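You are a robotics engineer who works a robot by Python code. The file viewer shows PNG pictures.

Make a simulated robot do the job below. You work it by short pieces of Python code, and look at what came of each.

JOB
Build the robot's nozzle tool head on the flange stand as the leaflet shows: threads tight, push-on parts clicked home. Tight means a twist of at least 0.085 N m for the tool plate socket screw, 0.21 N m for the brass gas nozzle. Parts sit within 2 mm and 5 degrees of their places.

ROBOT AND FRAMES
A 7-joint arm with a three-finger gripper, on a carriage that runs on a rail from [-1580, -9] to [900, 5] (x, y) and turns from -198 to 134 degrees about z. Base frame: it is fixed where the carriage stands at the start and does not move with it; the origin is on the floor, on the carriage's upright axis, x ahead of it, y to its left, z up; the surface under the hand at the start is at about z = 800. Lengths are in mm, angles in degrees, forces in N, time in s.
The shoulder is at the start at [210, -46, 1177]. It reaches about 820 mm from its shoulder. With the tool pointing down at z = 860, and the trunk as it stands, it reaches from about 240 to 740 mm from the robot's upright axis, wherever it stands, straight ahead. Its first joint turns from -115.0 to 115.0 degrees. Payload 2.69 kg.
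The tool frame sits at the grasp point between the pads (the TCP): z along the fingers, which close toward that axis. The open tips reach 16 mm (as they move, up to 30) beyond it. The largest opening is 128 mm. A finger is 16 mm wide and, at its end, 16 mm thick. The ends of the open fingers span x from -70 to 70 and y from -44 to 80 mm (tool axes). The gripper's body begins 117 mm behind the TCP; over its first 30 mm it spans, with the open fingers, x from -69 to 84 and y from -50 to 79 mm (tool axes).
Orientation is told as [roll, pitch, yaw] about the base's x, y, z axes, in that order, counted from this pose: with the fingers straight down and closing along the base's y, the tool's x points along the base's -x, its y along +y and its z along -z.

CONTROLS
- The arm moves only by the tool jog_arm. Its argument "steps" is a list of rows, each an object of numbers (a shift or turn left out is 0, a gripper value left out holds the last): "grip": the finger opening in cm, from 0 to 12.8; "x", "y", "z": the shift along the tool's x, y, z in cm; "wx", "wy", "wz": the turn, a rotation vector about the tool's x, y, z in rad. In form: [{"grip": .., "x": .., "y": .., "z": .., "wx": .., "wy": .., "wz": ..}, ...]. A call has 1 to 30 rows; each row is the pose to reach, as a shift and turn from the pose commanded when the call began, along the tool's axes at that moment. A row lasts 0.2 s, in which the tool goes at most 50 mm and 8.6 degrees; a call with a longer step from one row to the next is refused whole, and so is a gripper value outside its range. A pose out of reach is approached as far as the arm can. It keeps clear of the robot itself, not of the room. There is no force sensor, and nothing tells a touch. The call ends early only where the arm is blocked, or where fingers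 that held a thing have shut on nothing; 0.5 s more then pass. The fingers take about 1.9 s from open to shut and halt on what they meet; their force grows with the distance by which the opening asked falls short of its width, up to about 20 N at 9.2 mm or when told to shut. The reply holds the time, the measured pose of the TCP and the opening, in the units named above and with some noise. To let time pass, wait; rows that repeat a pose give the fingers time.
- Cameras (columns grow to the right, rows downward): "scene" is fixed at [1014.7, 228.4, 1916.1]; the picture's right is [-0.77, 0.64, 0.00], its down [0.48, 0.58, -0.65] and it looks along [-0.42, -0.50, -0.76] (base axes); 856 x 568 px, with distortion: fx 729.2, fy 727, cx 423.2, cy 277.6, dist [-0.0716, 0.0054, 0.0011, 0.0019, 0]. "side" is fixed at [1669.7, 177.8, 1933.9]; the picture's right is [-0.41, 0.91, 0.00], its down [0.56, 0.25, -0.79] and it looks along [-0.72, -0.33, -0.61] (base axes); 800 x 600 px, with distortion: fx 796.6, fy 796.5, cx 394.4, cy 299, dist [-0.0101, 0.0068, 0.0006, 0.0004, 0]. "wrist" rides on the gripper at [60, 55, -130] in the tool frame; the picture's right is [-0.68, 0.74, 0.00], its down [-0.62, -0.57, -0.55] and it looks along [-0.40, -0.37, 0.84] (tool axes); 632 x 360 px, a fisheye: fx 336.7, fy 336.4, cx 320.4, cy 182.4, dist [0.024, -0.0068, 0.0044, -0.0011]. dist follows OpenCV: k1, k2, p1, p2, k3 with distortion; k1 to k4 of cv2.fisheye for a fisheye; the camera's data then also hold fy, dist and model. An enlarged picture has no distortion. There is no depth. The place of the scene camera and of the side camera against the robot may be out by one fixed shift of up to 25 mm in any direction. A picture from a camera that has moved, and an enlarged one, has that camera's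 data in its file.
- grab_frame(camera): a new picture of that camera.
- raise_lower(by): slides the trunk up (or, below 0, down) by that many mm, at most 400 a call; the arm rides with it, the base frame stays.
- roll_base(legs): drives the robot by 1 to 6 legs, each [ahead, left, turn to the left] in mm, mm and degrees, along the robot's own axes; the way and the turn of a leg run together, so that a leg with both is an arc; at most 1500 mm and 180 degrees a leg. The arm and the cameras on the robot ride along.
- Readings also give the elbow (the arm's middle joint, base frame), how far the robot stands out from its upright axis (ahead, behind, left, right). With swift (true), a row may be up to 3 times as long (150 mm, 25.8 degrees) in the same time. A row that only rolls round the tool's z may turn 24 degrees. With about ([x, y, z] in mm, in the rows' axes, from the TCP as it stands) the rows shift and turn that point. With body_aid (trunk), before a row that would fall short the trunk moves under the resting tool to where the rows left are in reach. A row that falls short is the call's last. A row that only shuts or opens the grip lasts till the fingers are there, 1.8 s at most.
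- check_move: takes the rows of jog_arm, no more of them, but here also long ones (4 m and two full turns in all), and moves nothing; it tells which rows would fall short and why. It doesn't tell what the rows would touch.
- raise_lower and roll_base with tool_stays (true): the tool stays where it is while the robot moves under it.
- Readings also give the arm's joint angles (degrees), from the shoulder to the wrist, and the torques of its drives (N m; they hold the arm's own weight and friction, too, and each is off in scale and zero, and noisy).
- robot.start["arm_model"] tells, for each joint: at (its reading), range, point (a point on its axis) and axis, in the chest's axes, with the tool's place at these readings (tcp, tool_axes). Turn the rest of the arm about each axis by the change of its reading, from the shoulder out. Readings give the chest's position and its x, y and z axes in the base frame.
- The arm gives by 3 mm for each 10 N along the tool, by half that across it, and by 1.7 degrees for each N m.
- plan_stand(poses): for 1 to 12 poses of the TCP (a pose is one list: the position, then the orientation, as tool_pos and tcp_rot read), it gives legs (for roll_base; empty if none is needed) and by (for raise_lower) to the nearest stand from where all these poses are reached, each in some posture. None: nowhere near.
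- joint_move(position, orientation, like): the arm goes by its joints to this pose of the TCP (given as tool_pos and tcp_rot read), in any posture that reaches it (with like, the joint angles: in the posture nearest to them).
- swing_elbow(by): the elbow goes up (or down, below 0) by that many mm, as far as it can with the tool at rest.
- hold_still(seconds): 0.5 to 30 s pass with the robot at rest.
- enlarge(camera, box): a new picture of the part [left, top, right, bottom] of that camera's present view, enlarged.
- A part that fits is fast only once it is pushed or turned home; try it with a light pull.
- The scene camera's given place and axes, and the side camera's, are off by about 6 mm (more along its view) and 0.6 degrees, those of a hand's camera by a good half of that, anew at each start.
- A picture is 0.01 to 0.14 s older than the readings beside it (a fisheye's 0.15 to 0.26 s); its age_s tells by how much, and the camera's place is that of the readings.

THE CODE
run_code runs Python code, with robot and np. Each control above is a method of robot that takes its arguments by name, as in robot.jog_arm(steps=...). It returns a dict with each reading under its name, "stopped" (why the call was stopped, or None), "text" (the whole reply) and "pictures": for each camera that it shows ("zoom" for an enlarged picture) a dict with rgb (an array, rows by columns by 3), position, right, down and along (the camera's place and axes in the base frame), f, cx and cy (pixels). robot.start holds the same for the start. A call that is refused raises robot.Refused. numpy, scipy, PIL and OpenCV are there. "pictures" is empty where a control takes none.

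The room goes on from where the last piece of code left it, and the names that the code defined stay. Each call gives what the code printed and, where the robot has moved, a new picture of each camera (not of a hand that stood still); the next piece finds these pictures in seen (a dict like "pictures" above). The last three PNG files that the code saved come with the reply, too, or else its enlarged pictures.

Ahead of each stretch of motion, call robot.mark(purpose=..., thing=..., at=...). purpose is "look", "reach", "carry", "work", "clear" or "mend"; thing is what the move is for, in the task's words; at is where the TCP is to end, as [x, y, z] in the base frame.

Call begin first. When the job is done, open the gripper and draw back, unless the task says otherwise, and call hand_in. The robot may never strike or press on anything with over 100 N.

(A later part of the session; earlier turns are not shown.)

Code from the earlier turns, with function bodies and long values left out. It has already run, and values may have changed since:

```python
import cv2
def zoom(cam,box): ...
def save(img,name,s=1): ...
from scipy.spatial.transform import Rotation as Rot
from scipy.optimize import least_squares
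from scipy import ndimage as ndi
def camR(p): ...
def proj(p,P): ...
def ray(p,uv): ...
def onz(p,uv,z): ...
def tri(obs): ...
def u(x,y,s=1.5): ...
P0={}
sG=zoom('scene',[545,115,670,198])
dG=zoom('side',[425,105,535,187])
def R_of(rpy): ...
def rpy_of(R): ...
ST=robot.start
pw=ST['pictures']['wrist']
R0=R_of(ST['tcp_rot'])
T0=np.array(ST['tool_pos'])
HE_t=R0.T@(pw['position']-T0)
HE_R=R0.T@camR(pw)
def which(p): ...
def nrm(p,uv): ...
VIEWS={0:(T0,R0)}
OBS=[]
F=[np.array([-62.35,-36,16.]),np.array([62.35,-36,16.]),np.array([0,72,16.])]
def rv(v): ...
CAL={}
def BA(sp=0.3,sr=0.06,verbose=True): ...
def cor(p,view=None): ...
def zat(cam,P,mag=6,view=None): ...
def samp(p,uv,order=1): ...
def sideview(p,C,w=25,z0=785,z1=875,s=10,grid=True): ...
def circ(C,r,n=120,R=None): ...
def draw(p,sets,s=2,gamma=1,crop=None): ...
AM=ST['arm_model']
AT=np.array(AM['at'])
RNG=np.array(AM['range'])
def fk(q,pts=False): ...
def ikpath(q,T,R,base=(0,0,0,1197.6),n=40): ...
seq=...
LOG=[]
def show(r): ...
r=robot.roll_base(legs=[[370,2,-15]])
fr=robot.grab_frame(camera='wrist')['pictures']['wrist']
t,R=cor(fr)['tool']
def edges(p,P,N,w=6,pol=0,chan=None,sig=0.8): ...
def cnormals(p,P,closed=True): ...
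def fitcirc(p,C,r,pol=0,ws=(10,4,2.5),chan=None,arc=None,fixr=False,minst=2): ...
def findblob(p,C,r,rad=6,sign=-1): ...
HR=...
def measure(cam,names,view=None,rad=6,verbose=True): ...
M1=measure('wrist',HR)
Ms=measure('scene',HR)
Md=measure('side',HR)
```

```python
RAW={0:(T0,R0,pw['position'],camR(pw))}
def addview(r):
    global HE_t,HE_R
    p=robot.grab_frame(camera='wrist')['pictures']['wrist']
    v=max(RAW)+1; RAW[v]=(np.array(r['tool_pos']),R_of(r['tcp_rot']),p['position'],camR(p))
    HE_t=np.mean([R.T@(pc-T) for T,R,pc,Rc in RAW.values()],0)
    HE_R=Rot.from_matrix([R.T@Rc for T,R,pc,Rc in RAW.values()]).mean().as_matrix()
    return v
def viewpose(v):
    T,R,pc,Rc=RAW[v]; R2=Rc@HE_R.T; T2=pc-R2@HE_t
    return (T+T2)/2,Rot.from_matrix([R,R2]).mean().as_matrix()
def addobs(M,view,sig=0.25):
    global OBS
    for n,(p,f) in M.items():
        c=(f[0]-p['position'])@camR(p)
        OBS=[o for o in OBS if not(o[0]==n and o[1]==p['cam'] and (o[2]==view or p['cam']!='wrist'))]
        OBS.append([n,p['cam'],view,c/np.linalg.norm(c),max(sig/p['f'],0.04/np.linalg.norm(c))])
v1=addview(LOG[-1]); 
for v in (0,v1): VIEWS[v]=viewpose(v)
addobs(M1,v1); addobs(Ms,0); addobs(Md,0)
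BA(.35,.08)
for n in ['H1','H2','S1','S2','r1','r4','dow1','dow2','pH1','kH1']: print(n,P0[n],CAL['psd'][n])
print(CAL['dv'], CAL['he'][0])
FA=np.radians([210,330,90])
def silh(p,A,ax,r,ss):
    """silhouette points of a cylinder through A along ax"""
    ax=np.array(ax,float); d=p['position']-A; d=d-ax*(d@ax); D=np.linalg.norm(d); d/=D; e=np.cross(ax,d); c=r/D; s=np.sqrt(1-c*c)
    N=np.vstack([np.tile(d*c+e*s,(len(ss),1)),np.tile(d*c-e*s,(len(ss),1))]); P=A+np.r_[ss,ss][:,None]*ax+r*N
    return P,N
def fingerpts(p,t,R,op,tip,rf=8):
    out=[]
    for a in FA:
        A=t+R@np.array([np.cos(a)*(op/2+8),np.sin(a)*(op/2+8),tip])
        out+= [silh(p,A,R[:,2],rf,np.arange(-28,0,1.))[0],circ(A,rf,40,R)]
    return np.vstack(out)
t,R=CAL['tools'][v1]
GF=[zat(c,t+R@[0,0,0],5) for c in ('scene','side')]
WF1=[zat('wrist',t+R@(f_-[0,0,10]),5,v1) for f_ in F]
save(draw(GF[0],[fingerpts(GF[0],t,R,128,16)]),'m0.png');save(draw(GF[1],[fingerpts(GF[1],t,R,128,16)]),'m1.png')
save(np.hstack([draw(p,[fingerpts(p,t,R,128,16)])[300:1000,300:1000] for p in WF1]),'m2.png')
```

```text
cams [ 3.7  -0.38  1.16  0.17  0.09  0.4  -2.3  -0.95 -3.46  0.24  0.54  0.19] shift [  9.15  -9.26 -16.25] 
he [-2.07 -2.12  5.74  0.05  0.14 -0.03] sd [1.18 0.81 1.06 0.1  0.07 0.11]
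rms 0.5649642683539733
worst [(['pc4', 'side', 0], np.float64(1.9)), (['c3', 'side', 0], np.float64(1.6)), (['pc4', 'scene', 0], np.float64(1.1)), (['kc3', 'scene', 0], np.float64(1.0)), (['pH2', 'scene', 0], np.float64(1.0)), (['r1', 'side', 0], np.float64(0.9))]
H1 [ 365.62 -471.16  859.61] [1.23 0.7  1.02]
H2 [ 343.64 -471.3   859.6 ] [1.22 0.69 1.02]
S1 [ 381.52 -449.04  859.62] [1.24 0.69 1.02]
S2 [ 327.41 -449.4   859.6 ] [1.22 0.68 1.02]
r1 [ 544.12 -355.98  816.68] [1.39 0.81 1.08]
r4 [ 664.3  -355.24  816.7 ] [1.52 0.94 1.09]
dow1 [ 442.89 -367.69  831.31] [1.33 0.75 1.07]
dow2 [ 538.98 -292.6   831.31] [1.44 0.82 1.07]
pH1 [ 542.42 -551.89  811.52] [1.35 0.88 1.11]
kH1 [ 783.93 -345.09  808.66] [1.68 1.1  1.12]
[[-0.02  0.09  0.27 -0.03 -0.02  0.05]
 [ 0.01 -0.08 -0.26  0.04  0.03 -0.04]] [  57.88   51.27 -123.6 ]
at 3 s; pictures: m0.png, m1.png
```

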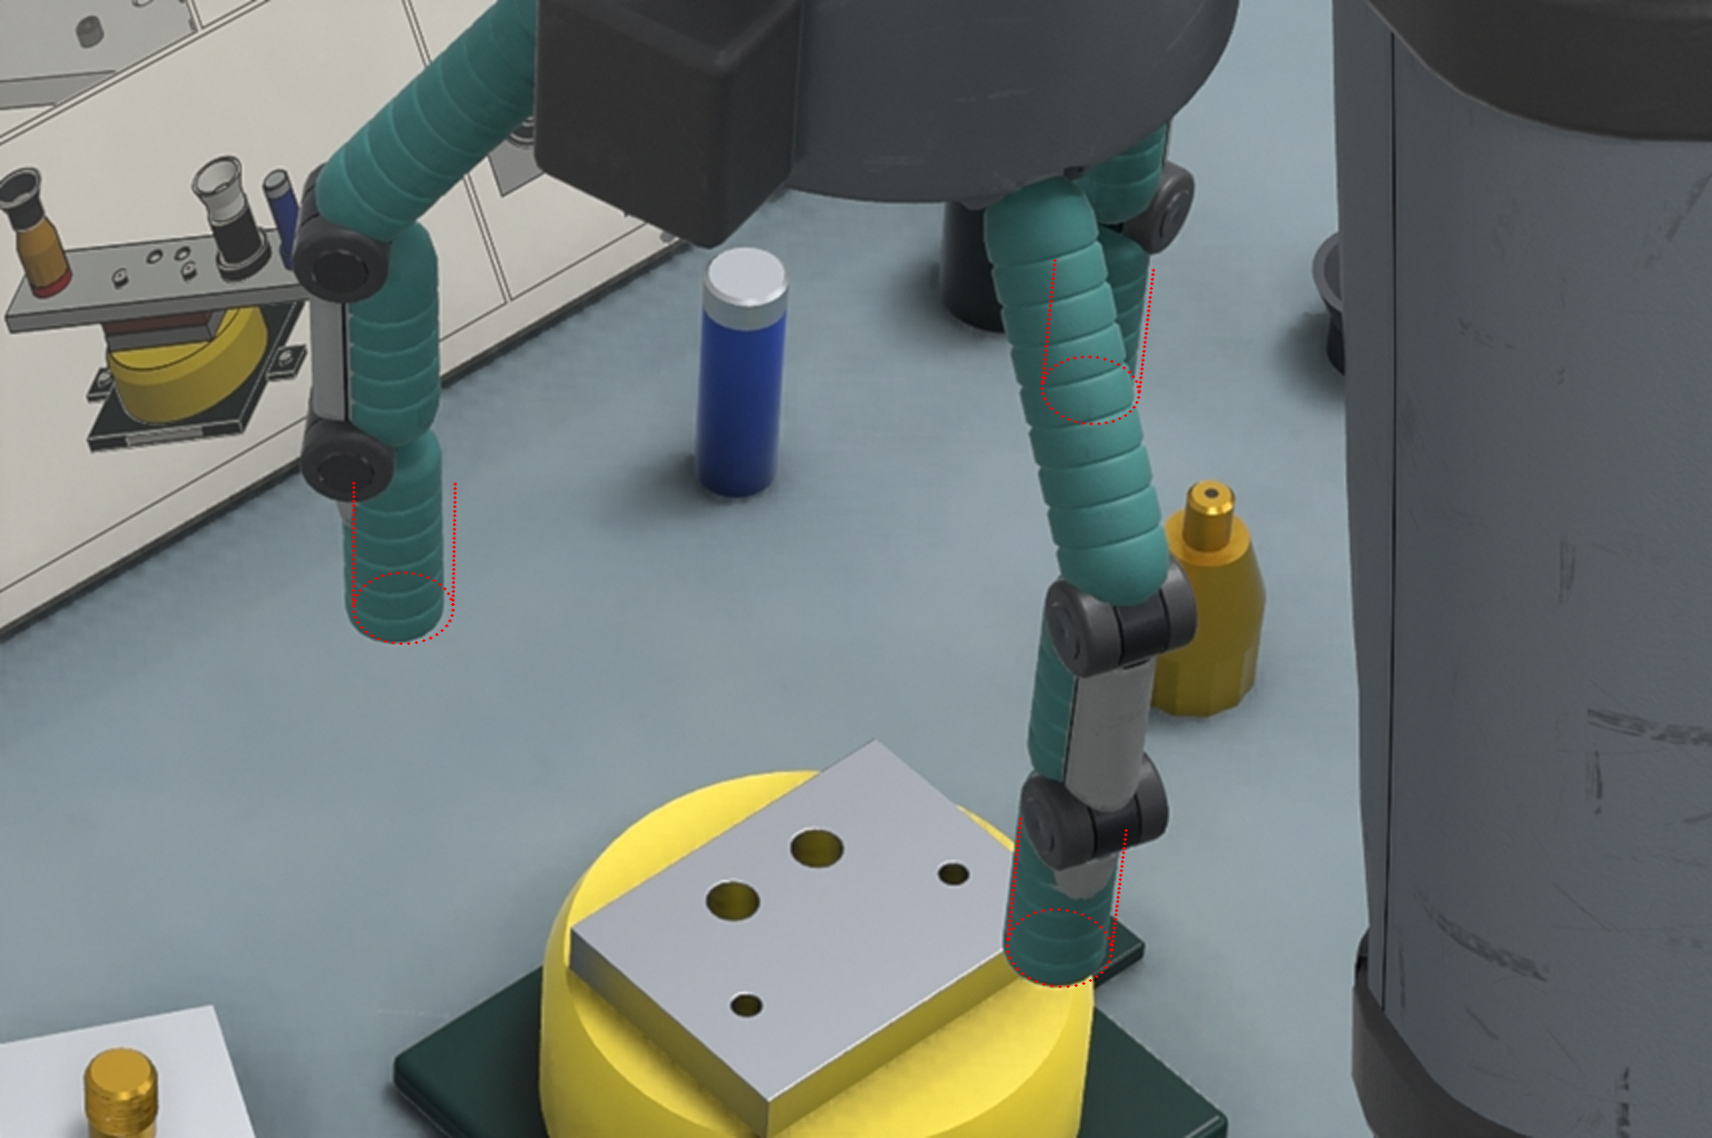

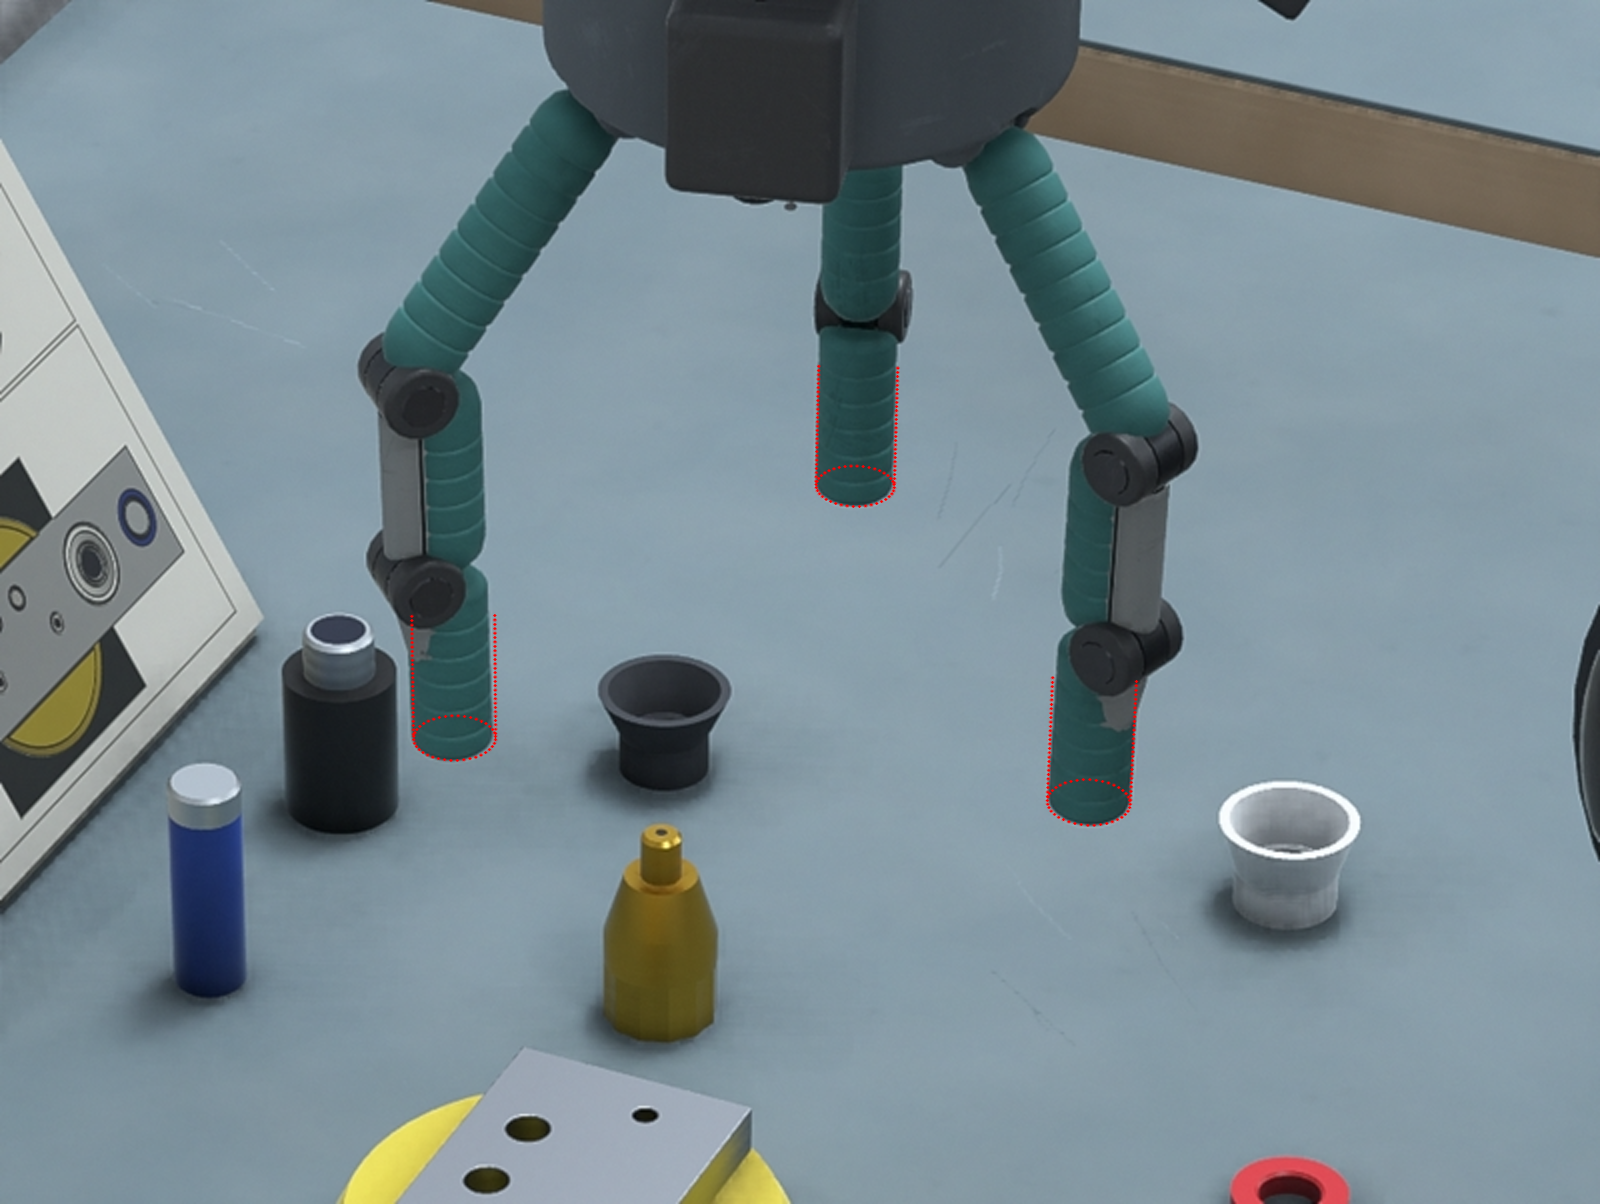

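```python
def hull(p,P):
    uv=proj(p,P); i=cv2.convexHull(uv.astype(np.float32),returnPoints=False).ravel(); h=uv[i]
    t=np.roll(h,-1,0)-h; L=np.linalg.norm(t,axis=1); k=L>0.02; h,t,L=h[k],t[k],L[k]; n=np.c_[t[:,1],-t[:,0]]/L[:,None]
    if np.sum(n*(h-h.mean(0)))<0: n=-n
    return h,t,L,n
def hdist(p,P,e):
    h,t,L,n=hull(p,P); return (e@n.T-(n*h).sum(1)).max(1)
def hsamp(p,P,step=3):
    h,t,L,n=hull(p,P); c=np.r_[0,np.cumsum(L)]; s=np.arange(0,c[-1],step); i=np.searchsorted(c,s,'right')-1
    return h[i]+t[i]*((s-c[i])/L[i])[:,None],n[i]
def edges2(p,a,n,w=6,pol=0,chan=None,sig=0.9):
    s=np.arange(-w-2,w+2.01,.25); tg=np.c_[-n[:,1],n[:,0]]
    v=sum(samp(p,a[:,None]+s[None,:,None]*n[:,None]+k*tg[:,None]) for k in (-1,0,1))/3
    g=ndi.gaussian_filter1d(v,sig*4,axis=1,order=1,mode='nearest')*4
    if chan is not None: m=g@np.array(chan); m=m*pol if pol else abs(m)
    else: m=g.mean(-1)*pol if pol else np.linalg.norm(g,axis=-1)/1.73
    m[:,:8]=0; m[:,-8:]=0
    i=np.clip(m.argmax(1),1,len(s)-2); k=np.arange(len(a))
    y0,y1,y2=m[k,i-1],m[k,i],m[k,i+1]; off=s[i]+.25*np.clip(0.5*(y0-y2)/(y0-2*y1+y2-1e-9),-1,1)
    H,W=p['rgb'].shape[:2]; ok=(a[:,0]>w+3)&(a[:,0]<W-w-4)&(a[:,1]>w+3)&(a[:,1]<H-w-4)&(abs(off)<w-.2)
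    return a+off[:,None]*n,y1*ok
def rev(prof,C=(0,0,0),R=None,n=72):
    Q=np.vstack([circ([0,0,z],r,n) for r,z in prof])
    return np.array(C)+(Q if R is None else Q@R.T)
FP=dict(rf=7.8,tilt=1.5,rho=2.0,dr=0.)
def fingers(t,R,op,tip,fp=None,L=34):
    fp=fp or FP; rf,rho=fp['rf'],fp['rho']
    prof=[(rf,-L)]+[(rf-rho+rho*np.cos(b),-rho+rho*np.sin(b)) for b in np.radians([0,22,45,68,90])]
    out=[]
    for a in FA:
        e=np.array([np.cos(a),np.sin(a),0]); Rf=rv(np.cross(e,[0,0,1])*fp['tilt'])
        out.append(t+rev(prof,e*(op/2+8+fp['dr'])+[0,0,tip],Rf,48)@R.T)
    return out
def teal(c): return (c[...,1]>1.45*c[...,0]+4)&(c[...,2]>1.3*c[...,0]+4)&(c[...,2]<1.15*c[...,1])
def finger_edges(p,t,R,op,tip,w,fp=None):
    out=[]; Fs=fingers(t,R,op,tip,fp); Ft=fingers(t,R,op,tip,fp,L=24); Fl=fingers(t,R,op,tip,fp,L=70)
    for i,P in enumerate(Fs):
        a,n=hsamp(p,P); k=(abs(hdist(p,Ft[i],a))<.3); a,n=a[k],n[k]
        e,st=edges2(p,a,n,w); ok=(st>4)&teal(samp(p,e-4*n))&~teal(samp(p,e+4*n))&(samp(p,e+4*n).mean(-1)>70)
        for j in range(3):
            if j!=i: ok&=hdist(p,Fl[j],e)>3
        out.append(e[ok])
    return out
def withpose(p,pos,Rc):
    q=dict(p); q['position']=pos; q['right'],q['down'],q['along']=Rc.T; return q
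sets=[(0,[cor(sG),cor(dG)]),(v1,GF+WF1)]
x=np.r_[np.zeros(6),7.8,1.5,2,0]
def mk(x,v):
    t,R=CAL['tools'][v]; return t+R@x[:3],R@rv(x[3:6]),dict(rf=x[6],tilt=x[7],rho=x[8],dr=x[9])
for w in (14,7,4):
    E=[]
    for v,ps in sets:
        t,R,fp=mk(x,v)
        for p in ps: E.append((v,p,finger_edges(p,t,R,128,16,w*(2 if p['cam']=='wrist' else 1),fp)))
    def res(x):
        r=[]
        for v,p,es in E:
            t,R,fp=mk(x,v)
            for P,e in zip(fingers(t,R,128,16,fp),es):
                if len(e): r.append(hdist(p,P,e)*((P.mean(0)-p['position'])@p['along'])/p['f'])
        return np.concatenate(r)
    s=least_squares(res,x,loss='cauchy',f_scale=w/30,diff_step=None,x_scale=1,jac='3-point'); x=s.x; print(x,np.median(abs(s.fun)),len(s.fun))
t,R,fp=mk(x,v1)
save(np.hstack([draw(p,[np.vstack(fingers(t,R,128,16,fp))],s=1)[100:532,100:532] for p in WF1]),'m2.png')
```

```text
[-1.92  0.81 -0.76 -0.18 -0.08 -0.11  7.9   1.62  1.42  0.01] 0.15204552254920753 939
[-1.92  0.83 -0.71 -0.18 -0.07 -0.13  7.91  1.6   1.53 -0.02] 0.12914726117722752 968
[-1.91  0.86 -0.46 -0.13 -0.03 -0.16  7.91  1.53  2.   -0.06] 0.11722105907986763 980
at 3 s; pictures: m2.png
```

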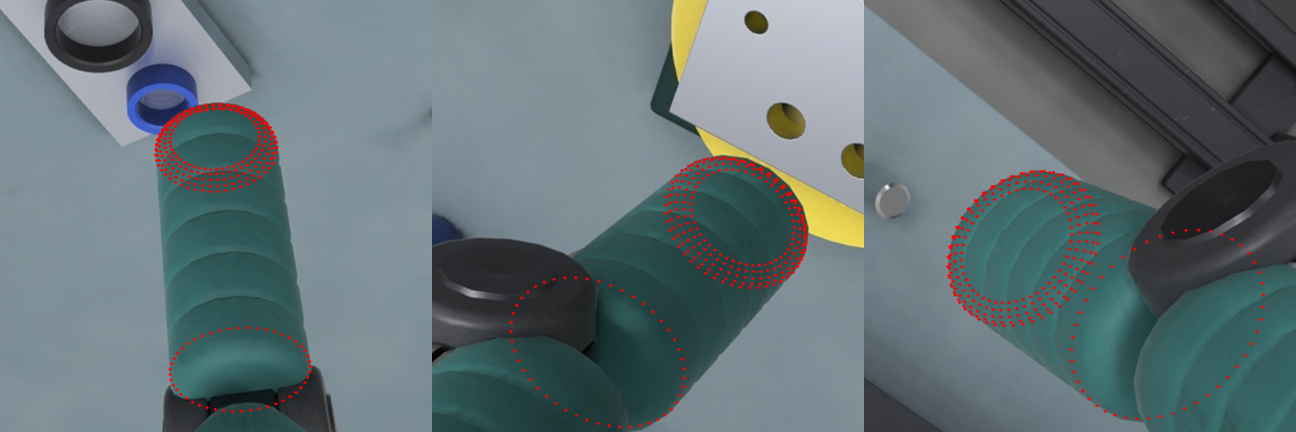

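```python
FP.update(rf=7.9,tilt=1.55,rho=1.8,dr=0.)
def fingerobs(p,v,op,tip,t=None,R=None):
    if t is None: t,R=CAL['tools'][v]
    out=[]
    for i in range(3):
        d=np.zeros(2); Rc=camR(p); good=True
        for w in (14,7,4):
            e=finger_edges(p,t+Rc[:,:2]@d,R,op,tip,w*(2 if p['cam']=='wrist' else 1))[i]
            if len(e)<35: good=False;break
            P=fingers(t,R,op,tip)[i]; sc=((P.mean(0)-p['position'])@p['along'])/p['f']
            s=least_squares(lambda d:hdist(p,P+Rc[:,:2]@d,e)*sc,d,loss='cauchy',f_scale=w/30); d=s.x
        if not good: continue
        f_=np.array([np.cos(FA[i])*(op/2+8),np.sin(FA[i])*(op/2+8),tip]); c=(t+R@f_+Rc[:,:2]@d-p['position'])@Rc
        print(v,p['cam'],i,d,len(e),'%.2f'%np.median(abs(s.fun)))
        out.append([f_,p['cam'],v,c/np.linalg.norm(c),0.15/np.linalg.norm(c)])
    return out
TOOLOBS=sum([fingerobs(p,v,128,16) for v,ps in sets for p in ps],[])
BA(.35,.08)
for n in ['H1','H2','S1','S2','r1','r4','dow1','dow2','pH1','kH1','pc2b']: print(n,P0[n],CAL['psd'][n])
print(CAL['dv'], CAL['he'][0]); print(CAL['rr'][-len(TOOLOBS):])
t,R=CAL['tools'][v1]; print(t,rpy_of(R))
```

```text
0 scene 0 [-0.9   0.58] 67 0.02
0 scene 1 [-0.8   0.52] 75 0.05
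0 scene 2 [-0.49  0.38] 70 0.04
0 side 0 [-0.05  0.62] 62 0.07
0 side 1 [-0.05  0.55] 66 0.04
0 side 2 [0.2  0.36] 63 0.05
1 scene 0 [-1.3   0.73] 53 0.03
1 scene 2 [-1.01  0.7 ] 42 0.02
1 side 1 [-0.27  0.75] 50 0.07
1 side 2 [-0.1   0.61] 46 0.04
1 wrist 0 [2.13 0.77] 136 0.02
1 wrist 1 [2.27 0.92] 102 0.02
1 wrist 2 [1.93 0.88] 85 0.04
cams [ 3.81  0.01  0.91  0.08  0.12  0.37 -2.59 -1.38 -3.42  0.19  0.57  0.16] shift [  7.86  -9.45 -18.02] 
he [-0.24 -3.04  6.15  0.08  0.16  0.01] sd [0.18 0.19 0.18 0.06 0.05 0.04]
rms 0.5944646636468383
worst [(['pc4', 'side', 0], np.float64(2.1)), (['c3', 'side', 0], np.float64(1.5)), (['pc4', 'scene', 0], np.float64(1.2)), (['black', 'wrist', 0], np.float64(1.1)), ([array([ 62.35, -36.  ,  16.  ]), 'wrist', 1], np.float64(1.1)), (['pS2', 'wrist', 1], np.float64(1.0))]
H1 [ 363.47 -471.99  859.18] [0.34 0.38 0.39]
H2 [ 341.48 -472.12  859.17] [0.34 0.38 0.39]
S1 [ 379.39 -449.87  859.18] [0.33 0.37 0.39]
S2 [ 325.27 -450.2   859.16] [0.34 0.37 0.39]
r1 [ 542.06 -356.91  816.15] [0.37 0.45 0.42]
r4 [ 662.24 -356.22  816.17] [0.42 0.52 0.43]
dow1 [ 440.84 -368.58  830.8 ] [0.39 0.44 0.43]
dow2 [ 537.03 -293.5   830.8 ] [0.41 0.46 0.43]
pH1 [ 540.24 -552.81  811.22] [0.43 0.5  0.48]
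kH1 [ 781.87 -346.13  808.12] [0.5  0.62 0.5 ]
pc2b [ 456.17 -498.39  799.03] [0.69 0.68 0.9 ]
[[-0.08  0.2   0.33  0.03 -0.02  0.07]
 [ 0.08 -0.19 -0.32  0.01  0.01 -0.03]] [  59.71   50.36 -123.19]
[0.79 0.34 0.46 0.4  0.18 0.45 0.26 0.37 0.59 0.77 0.22 1.11 0.75]
[ 449.05 -361.   1087.91] [ -0.14   0.06 -15.21]
at 3 s; pictures: none, as the robot has not moved
```

```python
CMD=dict(t=t.copy(),R=R.copy(),yaw=rpy_of(R)[2],grip=128.)
def mkrows(poses):
    rows=[]
    for T,Rr,g in poses:
        d=CMD['R'].T@(T-CMD['t'])/10; w=Rot.from_matrix(CMD['R'].T@Rr).as_rotvec()
        row=dict(zip(['x','y','z','wx','wy','wz'],[float(a) for a in np.r_[d,w]]))
        if g is not None: row['grip']=float(g)/10
        rows.append(row)
    return rows
def run(poses,yaw=None,quiet=False,check=False):
    global LAST
    for i in range(0,len(poses),30):
        ch=poses[i:i+30]; rows=mkrows(ch)
        if check:
            c=robot.check_move(steps=rows)['text']
            if 'every row is in reach' not in c: raise RuntimeError(c)
        r=robot.jog_arm(steps=rows); LAST=r; LOG.append({k:v for k,v in r.items() if k!='pictures'})
        CMD['t'],CMD['R']=ch[-1][0].copy(),ch[-1][1].copy()
        for q in ch:
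            if q[2] is not None: CMD['grip']=q[2]
        extra=[k for k in r if k not in ST]
        if r['stopped'] or extra: print('!!',r['text'])
        if r['stopped']: raise RuntimeError('stopped')
    if yaw is not None: CMD['yaw']=yaw
    if not quiet: show(r); print('   cmd',CMD['t'],'err',np.array(r['tool_pos'])-CMD['t'])
    return r
def plan(wps,blend=30,v=48.,wmax=8.3,acc=0.34,vend=0.12):
    """wps: (pos,yaw,grip): grip is ordered from the start of the stretch that leads to that waypoint"""
    Q=[np.r_[CMD['t'],CMD['yaw'],0]]
    for i,(p,y,g) in enumerate(wps): Q.append(np.r_[p,Q[-1][3] if y is None else y,i+1])
    Q=np.array(Q,float); D=[Q[0]]
    def seg(a,b): return [a+(b-a)*f for f in np.linspace(0,1,60)[1:]]
    for i in range(1,len(Q)-1):
        l0,l1=np.linalg.norm((Q[i]-Q[i-1])[:3])+1e-6,np.linalg.norm((Q[i+1]-Q[i])[:3])+1e-6
        b=blend[i-1] if np.ndim(blend) else blend
        a=Q[i]+(Q[i-1]-Q[i])*min(b/l0,.5 if i>1 else .9); c=Q[i]+(Q[i+1]-Q[i])*min(b/l1,.5 if i<len(Q)-2 else .9)
        D+=seg(D[-1],a); D+=[(1-f)**2*a+2*f*(1-f)*Q[i]+f*f*c for f in np.linspace(0,1,40)[1:]]
    D+=seg(D[-1],Q[-1]); D=np.array(D); dd=np.diff(D,axis=0)
    c=np.r_[0,np.cumsum(np.maximum(np.linalg.norm(dd[:,:3],axis=1)/v,abs(dd[:,3])/wmax)+1e-9)]
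    n=1
    while True:
        k=np.arange(n); sp=np.minimum(1,np.minimum(acc*(k+.7),vend+acc*(n-1-k)))
        if sp.sum()>=c[-1]: break
        n+=1
    s=np.cumsum(sp)*c[-1]/sp.sum(); S=np.array([np.interp(s,c,D[:,j]) for j in range(5)]).T
    tilt=Rot.from_matrix(CMD['R']@R_of([0,0,CMD['yaw']]).T).as_rotvec(degrees=True)
    out=[]; gl=CMD['grip']
    for q,f in zip(S,s/c[-1]):
        gs=[w[2] for w in wps[:max(1,int(np.ceil(q[4]-1e-6)))] if w[2] is not None]; g=gs[-1] if gs and gs[-1]!=gl else None
        if g is not None: gl=g
        out.append((q[:3],rv(tilt*(1-f))@R_of([0,0,q[3]]),g))
    return out,Q[-1][3]
def go(wps,grip=None,quiet=False,check=True,**kw):
    ps,y=plan(wps,**kw)
    if grip is not None: ps.append((ps[-1][0],ps[-1][1],grip))
    return run(ps,y,quiet,check)
def grip(g,quiet=False): return run([(CMD['t'],CMD['R'],g)],quiet=quiet)
def mark(p,t,at): robot.mark(purpose=p,thing=t,at=[round(float(a),1) for a in at])
def xy(n,z): 
    P=P0[n] if isinstance(n,str) else n
    return np.array([P[0],P[1],z],float)
mark('reach','first dowel pin',xy('dow1',846))
r=go([(xy('dow1',876),-15,30)])
v2=addview(r); VIEWS[v2]=viewpose(v2)
M=measure('wrist',HR); addobs(M,v2); BA(.35,.08); t,R=CAL['tools'][v2]; print(t,rpy_of(R),CAL['dv'])
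GF=[zat(c,t+R@[0,0,30],6,v2) for c in ('scene','side','wrist')]
for i,p in enumerate(GF): save(draw(p,[np.vstack(fingers(t,R,30,30)),circ(P0['dow1'],4,30)],1.5),f'm{i}.png')
```

```text
!! time: 5.0
tool_pos: [441.6, -368.9, 874.8]
tcp_rot: [0.1, 0.2, -15.2]
opening: 29.5
joint angles: [11.9, 87.5, 45.2, 122.4, -4.7, 14.4, -102.0]
joint torques: [-0.46, 0.21, -8.94, -2.17, 0.1, 0.03, 0.06]
elbow: [480.2, -295.6, 1376.4]
joints allow a turn about the tool's z of: [280.0, -240.0]
trunk travel left (down, up): [-814.0, 176.0]
robot x, y, heading: [374.8, 2.6, -15.4]
stands out: [740.0, 2119.0, 315.0, 698.0]
chest position: [376.1, 2.5, 1197.1]
chest axes: [[0.9648, -0.263, 0.0001], [0.263, 0.9648, -0.0001], [0.0, 0.0002, 1.0]]
t 5.0 pos [441.6, -368.9, 874.8] rot [0.1, 0.2, -15.2] open 29.5 stopped None
   q [11.9, 87.5, 45.2, 122.4, -4.7, 14.4, -102.0] tq [-0.46, 0.21, -8.94, -2.17, 0.1, 0.03, 0.06] chest [376.1, 2.5, 1197.1]
   cmd [ 440.84 -368.58  876.  ] err [ 0.76 -0.32 -1.2 ]
wrist H1 d [0.93 3.62] r 5.14 res 0.020 cov 1.00 sc 0.94
wrist H2 d [1.34 3.63] r 5.12 res 0.019 cov 1.00 sc 0.94
wrist S1 d [0.55 3.28] r 2.97 res 0.017 cov 1.00 sc 0.91
wrist S2 d [1.72 3.26] r 2.95 res 0.018 cov 1.00 sc 0.91
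wrist pH1 d [-1.65  3.72] r 5.34 res 0.019 cov 1.00 sc 0.88
wrist pH2 fail 0.51
wrist pS1 d [-1.49  3.93] r 3.37 res 0.012 cov 1.00 sc 0.90
wrist pS2 d [-2.06  4.15] r 3.36 res 0.020 cov 1.00 sc 0.90
wrist kH1 d [-6.59  1.16] r 5.37 res 0.069 cov 1.00 sc 0.95
wrist kH2 d [-6.85  1.41] r 5.33 res 0.064 cov 1.00 sc 0.93
wrist kS1 d [-6.26  1.31] r 3.37 res 0.045 cov 1.00 sc 0.95
wrist kS2 d [-6.9   1.84] r 3.34 res 0.072 cov 1.00 sc 0.91
wrist r1 d [-2.32  1.25] r 3.09 res 0.018 cov 1.00 sc 0.91
wrist r2 d [-2.95  1.28] r 3.08 res 0.016 cov 1.00 sc 0.91
wrist r3 d [-3.82  1.28] r 5.12 res 0.025 cov 1.00 sc 0.95
wrist r4 d [-4.51  1.3 ] r 5.10 res 0.025 cov 1.00 sc 0.95
cams [ 3.59  0.06  0.96  0.07  0.15  0.37 -2.23 -1.33 -3.52  0.17  0.59  0.16] shift [  8.9   -8.75 -18.5 ] 
he [-0.02 -3.53  5.62  0.06  0.16  0.03] sd [0.17 0.17 0.18 0.05 0.05 0.04]
rms 0.6213610904266722
worst [(['pc4', 'side', 0], np.float64(2.1)), (['pH1', 'wrist', 1], np.float64(1.4)), (['c3', 'side', 0], np.float64(1.4)), (['S2', 'wrist', 1], np.float64(1.3)), (['pS1', 'wrist', 1], np.float64(1.2)), (['pS2', 'wrist', 1], np.float64(1.2))]
[ 441.92 -368.63  876.19] [  0.23   0.25 -15.2 ] [[-0.2   0.25 -0.18 -0.   -0.    0.07]
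 [ 0.17 -0.13 -0.97 -0.04  0.03 -0.02]
 [ 0.02 -0.1   1.78  0.12 -0.01 -0.01]]
at 5 s; pictures: scene, wrist, side, m0.png, m1.png, m2.png
```

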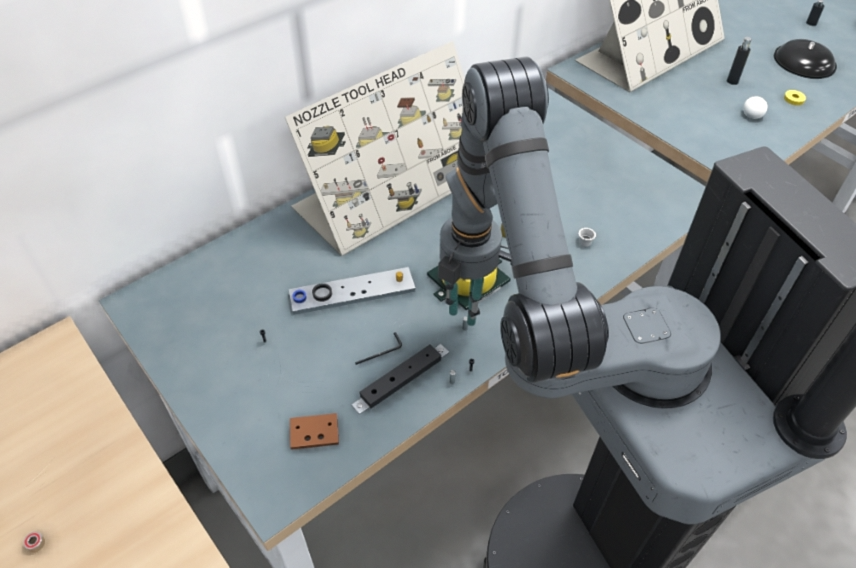

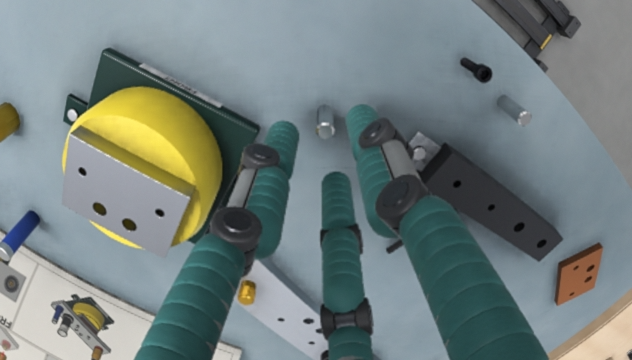

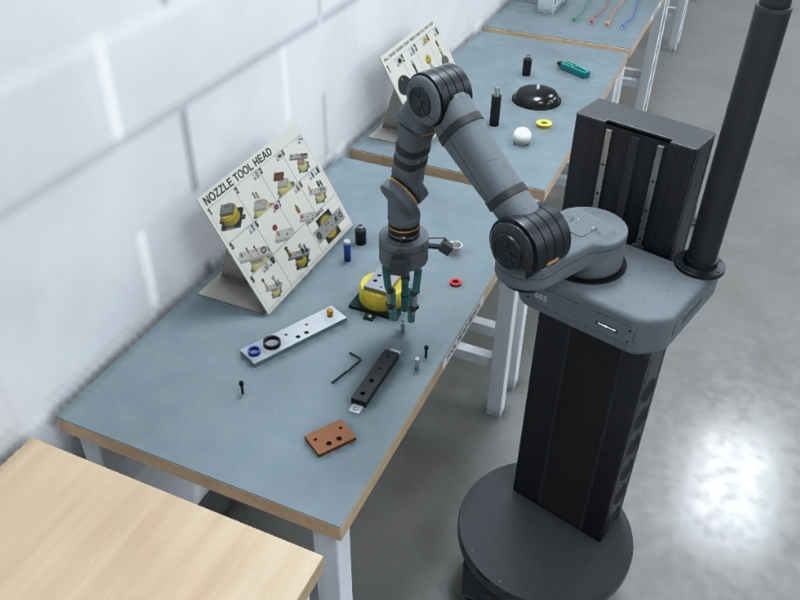

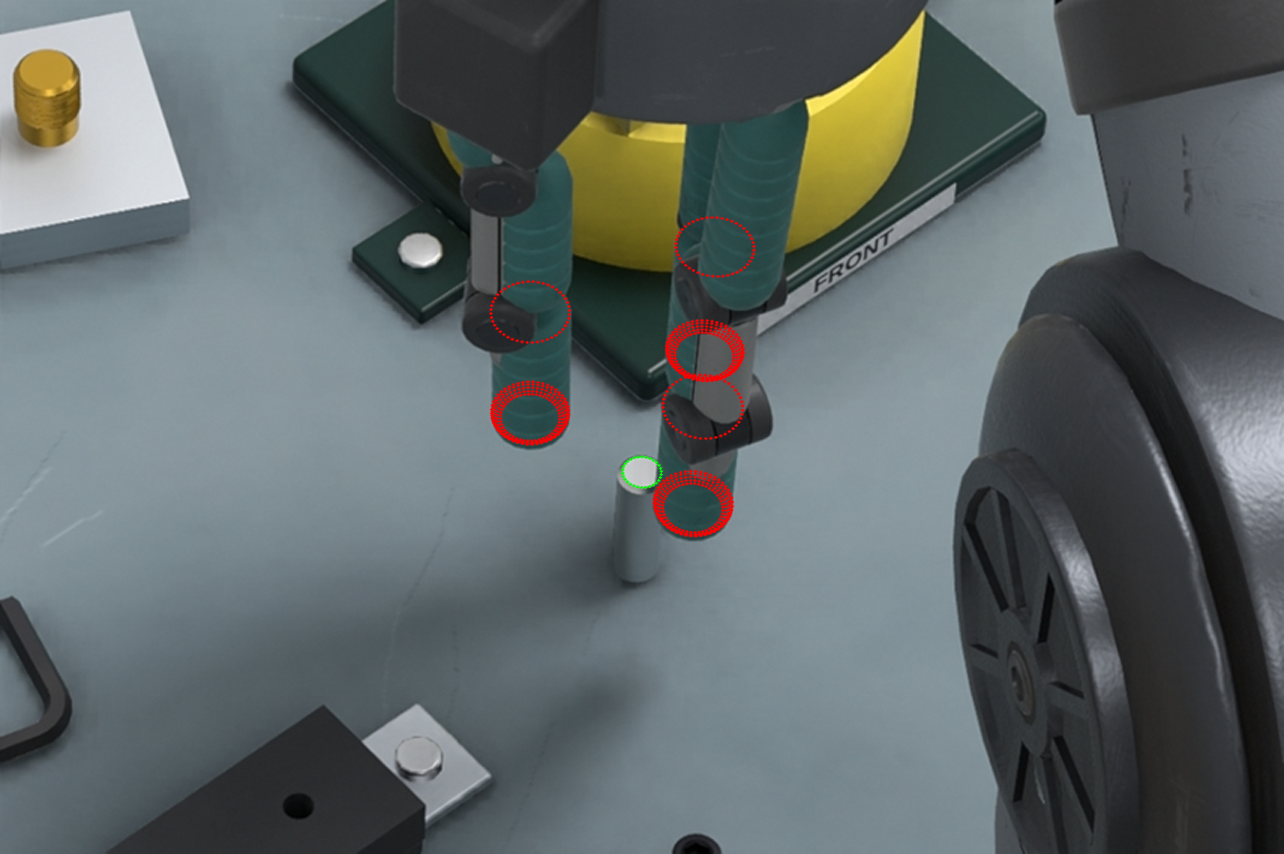

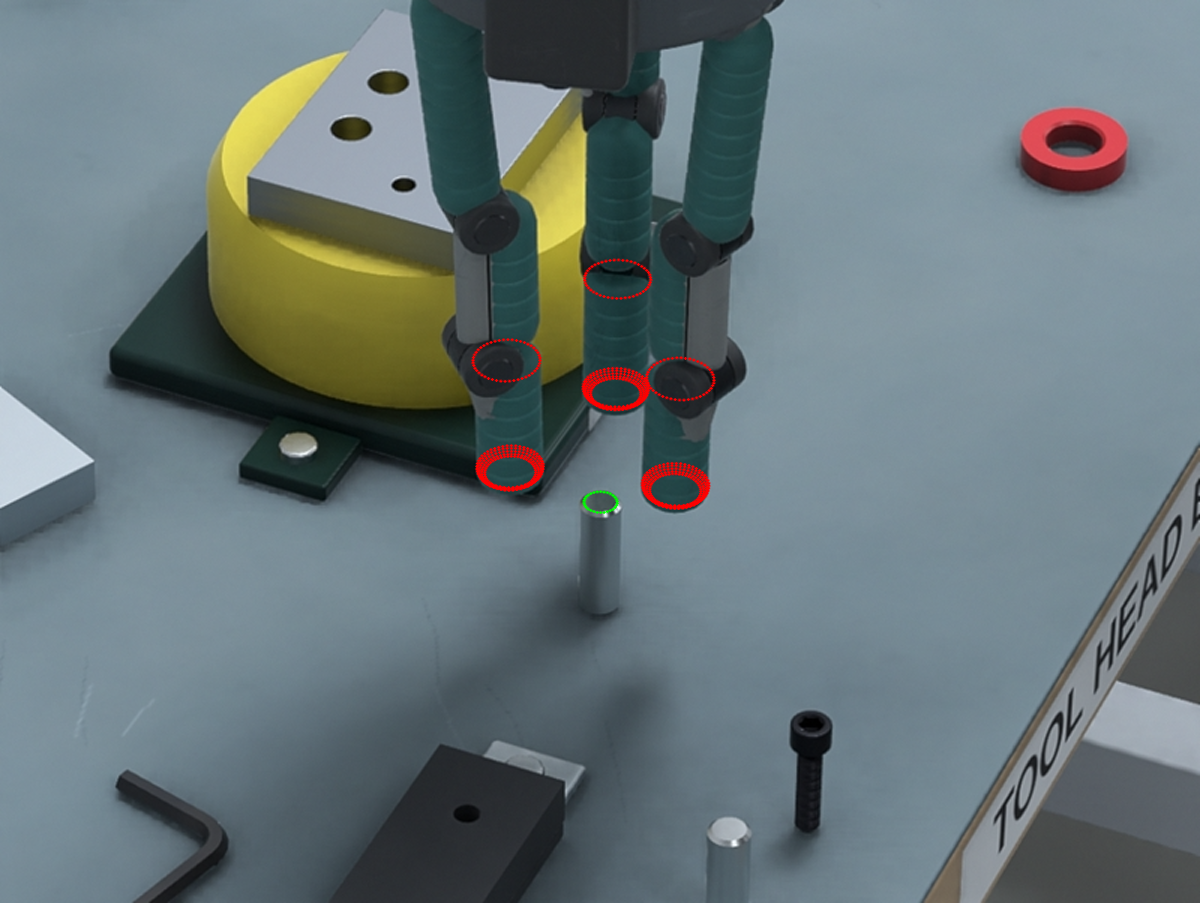

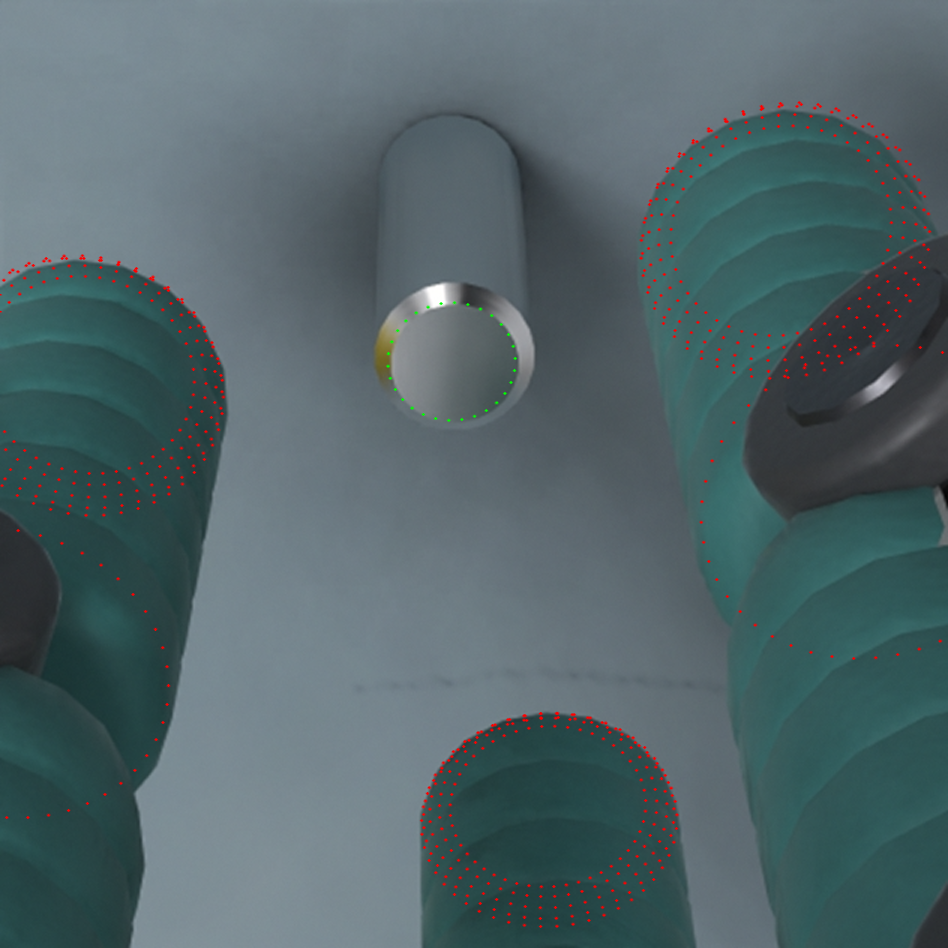

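```python
ST.setdefault("joints allow a turn about the tool's z of",None) if isinstance(ST,dict) else None
g=robot.grab_frame(camera='wrist'); print(g['text'],g['pictures']['wrist']['position'],RAW[v2][2],g['pictures']['wrist']['age_s'])
Mb=measure('wrist',['H1','r1','r4','kH1'])
for n in Mb:
    a=[(f[0]-p['position'])@camR(p) for p,f in (M[n],Mb[n])]; print(n,(a[0]/a[0][2]-a[1]/a[1][2])*a[0][2])
save(np.zeros((8,8,3)),'m0.png')
```

```text
taken [ 399.2 -301.  1003.4] [ 399.2 -301.  1003.4] 0.223
wrist H1 d [0.75 2.74] r 5.16 res 0.021 cov 1.00 sc 0.95
wrist r1 d [-1.41  0.99] r 3.11 res 0.015 cov 1.00 sc 0.91
wrist r4 d [-3.04  1.03] r 5.14 res 0.018 cov 1.00 sc 0.96
wrist kH1 d [-4.54  0.96] r 5.39 res 0.075 cov 1.00 sc 0.96
H1 [0.02 0.02 0.  ]
r1 [-0.05 -0.07  0.  ]
r4 [-0.03 -0.04  0.  ]
kH1 [-0.03  0.01  0.  ]
at 5 s; pictures: m0.png
```

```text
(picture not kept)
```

```python
def fitfingers(ps,t,R,op,tip,free='ot',ws=(14,7,4)):
    x=np.zeros(6)
    m=np.array([1,1,1,0,0,0])*('p' in free)+np.array([0,0,0,1,0,0])*('o' in free)+np.array([0,0,0,0,1,0])*('t' in free)+np.array([0,0,0,0,0,1])*('a' in free)
    def mk(x): x=x*m; return t+x[:3],R,op+x[3],tip+x[4],dict(FP,tilt=FP['tilt']+x[5])
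    for w in ws:
        a=mk(x); E=[(p,finger_edges(p,*a[:4],w*(2 if p['cam']=='wrist' else 1),a[4])) for p in ps]
        def res(x):
            r=[x*1e-3]; Fs=fingers(*mk(x))
            for p,es in E:
                for P,e in zip(Fs,es):
                    if len(e): r.append(hdist(p,P,e)*((P.mean(0)-p['position'])@p['along'])/p['f'])
            return np.concatenate(r)
        s=least_squares(res,x,loss='cauchy',f_scale=w/30,jac='3-point'); x=s.x
    return mk(x),np.median(abs(s.fun)),len(s.fun)
WF2=zat('wrist',t+R@[0,0,20],4,v2)
a=fitfingers([WF2],t,R,30,30,'ota'); print(a[0][2:],a[1:])
b=fitfingers(GF[:2],t,R,a[0][2],a[0][3],'p'); print(b[0][0],b[0][0]-t,b[1:])
BA(3,.3); print(CAL['dv'],CAL['he'][0]); 
for n in ['H1','H2','S1','S2','r1','r4','dow1','dow2','pH1','kH1','pc2b']: print(n,P0[n],CAL['psd'][n])
save(np.zeros((8,8,3)),'m0.png')
```

```text
(np.float64(29.434739858190735), np.float64(29.42180202162229), {'rf': 7.9, 'tilt': np.float64(1.5188145756266638), 'rho': 1.8, 'dr': 0.0}) (np.float64(0.036735865277089184), 221)
[ 442.05 -368.55  874.18] [ 0.12  0.07 -2.01] (np.float64(0.0438118979485389), 171)
cams [ 3.85  0.19  0.93  0.08  0.14  0.33 -2.56 -1.6  -3.52  0.19  0.58  0.12] shift [  8.35  -9.81 -18.77] 
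he [-0.02 -3.41  5.76  0.1   0.14  0.03] sd [0.22 0.2  0.19 0.07 0.06 0.04]
rms 0.6079072200653082
worst [(['pc4', 'side', 0], np.float64(2.1)), (['c3', 'side', 0], np.float64(1.4)), (['pH1', 'wrist', 1], np.float64(1.3)), (['pS1', 'wrist', 1], np.float64(1.3)), (['pS2', 'wrist', 1], np.float64(1.3)), (['pc4', 'scene', 0], np.float64(1.2))]
[[-0.23  0.52 -0.17  0.04 -0.01  0.04]
 [-0.06 -0.06 -0.93  0.02  0.02 -0.05]
 [-0.15  0.04  2.04  0.19 -0.01 -0.04]] [  59.67   50.39 -123.23]
H1 [ 363.17 -471.81  858.57] [1.75 1.74 1.77]
H2 [ 341.16 -471.92  858.55] [1.76 1.75 1.77]
S1 [ 379.06 -449.7   858.56] [1.75 1.74 1.77]
S2 [ 324.99 -450.    858.55] [1.75 1.74 1.77]
r1 [ 541.83 -356.83  815.47] [1.73 1.8  1.77]
r4 [ 662.02 -356.21  815.48] [1.75 1.89 1.77]
dow1 [ 440.6  -368.43  830.15] [1.74 1.76 1.78]
dow2 [ 536.85 -293.41  830.15] [1.75 1.8  1.78]
pH1 [ 539.91 -552.75  810.56] [1.81 1.81 1.79]
kH1 [ 781.66 -346.2   807.37] [1.76 2.03 1.79]
pc2b [ 455.83 -498.28  798.37] [1.86 1.84 1.94]
at 5 s; pictures: m0.png
```

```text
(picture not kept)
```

```python
LOOSE={v2}
def BA2(verbose=True):
    vs=sorted(VIEWS); BA(np.array([[3 if v in LOOSE else .35] for v in vs]),np.array([[.3 if v in LOOSE else .08] for v in vs]),verbose)
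BA2()
def recor(p,view=None): return cor(withpose(p,*p['raw']),view)
t,R=CAL['tools'][v2]
b=fitfingers([recor(p) for p in GF[:2]],t,R,29.43,29.42,'p'); tv=b[0][0]; print(tv,t,rpy_of(R),P0['dow1'],P0['H1'])
def sync(t,R=None):
    CMD['t']=np.array(t,float)
    if R is not None:
        CMD['R']=R.copy(); y=rpy_of(R)[2]; CMD['yaw']+=(y-CMD['yaw']+180)%360-180
def pnp(M,t,R,sp=3,sr=.3):
    D=[];P=[]
    for n,(p,f) in M.items():
        c=(f[0]-p['position'])@camR(p); D.append(c/np.linalg.norm(c)); P.append(P0[n])
    D=np.array(D);P=np.array(P)
    def res(x):
        Rr=rv(x[3:])@R; c=(P-(t+x[:3]+Rr@CAL['he'][0]))@(Rr@CAL['he'][1]); L=np.linalg.norm(c,axis=1)[:,None]
        return np.r_[((c/L-D)*L/0.05).ravel(),x[:3]/sp,x[3:]/sr]
    s=least_squares(res,np.zeros(6),loss='soft_l1'); sd=np.sqrt(np.diag(np.linalg.inv(s.jac.T@s.jac)))
    t2,R2=t+s.x[:3],rv(s.x[3:])@R
    print('pnp',t2,rpy_of(R2),'n',len(D),'rms %.2f'%np.sqrt((s.fun**2).mean()),'sd',sd)
    return t2,R2
def locate(names=None,rad=6):
    t,R=cor(robot.grab_frame(camera='wrist')['pictures']['wrist'])['tool']
    M=measure('wrist',names or HR,rad=rad,verbose=False); CAL['tools']['now']=pnp(M,t,R); return CAL['tools']['now']
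sync(tv,R)
r=go([(xy('dow1',846),-15,None)],v=20)
locate()
r=grip(0)
t,R=locate()
GF=[zat(c,t+R@[0,0,30],6,'now') for c in ('scene','side','wrist')]
for i,p in enumerate(GF): save(draw(p,[rev([(5,-1),(5,-31)],P0['dow1'],n=30)],1.5),f'm{i}.png')
```

```text
cams [ 3.84  0.01  0.84  0.07  0.13  0.37 -2.61 -1.35 -3.36  0.17  0.57  0.16] shift [  7.89  -9.24 -18.22] 
he [-0.02 -3.44  5.79  0.1   0.14  0.02] sd [0.18 0.19 0.18 0.06 0.05 0.04]
rms 0.6106536336201098
worst [(['pc4', 'side', 0], np.float64(2.1)), (['c3', 'side', 0], np.float64(1.5)), (['pH1', 'wrist', 1], np.float64(1.3)), (['pS2', 'wrist', 1], np.float64(1.3)), (['pS1', 'wrist', 1], np.float64(1.3)), (['S2', 'wrist', 1], np.float64(1.2))]
[ 442.05 -368.59  875.01] [ 441.95 -368.67  877.06] [  0.29   0.26 -15.22] [ 440.8  -368.66  830.73] [ 363.43 -472.07  859.15]
t 6.2 pos [439.0, -367.7, 847.3] rot [-0.1, -0.3, -14.7] open 29.5 stopped None
   q [11.8, 88.6, 50.7, 121.2, -0.4, 9.3, -105.2] tq [-0.06, 0.4, -9.13, -1.84, 0.08, 0.01, 0.04] chest [376.1, 2.5, 1197.1]
   cmd [ 440.8  -368.66  846.  ] err [-1.8   0.96  1.3 ]
pnp [ 439.65 -367.29  847.19] [ -0.11  -0.19 -14.67] n 16 rms 0.52 sd [0.03 0.04 0.04 0.01 0.01 0.01]
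t 7.2 pos [438.9, -367.9, 847.3] rot [-0.1, -0.3, -14.7] open 10.0 stopped None
   q [11.8, 88.6, 50.7, 121.2, -0.4, 9.3, -105.2] tq [0.1, 0.47, -9.2, -1.96, -0.01, 0.07, -0.02] chest [376.1, 2.4, 1197.1]
   cmd [ 440.8  -368.66  846.  ] err [-1.9   0.76  1.3 ]
pnp [ 439.27 -367.51  846.5 ] [ -0.17  -0.19 -14.69] n 15 rms 0.44 sd [0.03 0.04 0.04 0.01 0.01 0.01]
at 7 s; pictures: scene, wrist, side, m0.png, m1.png, m2.png
```

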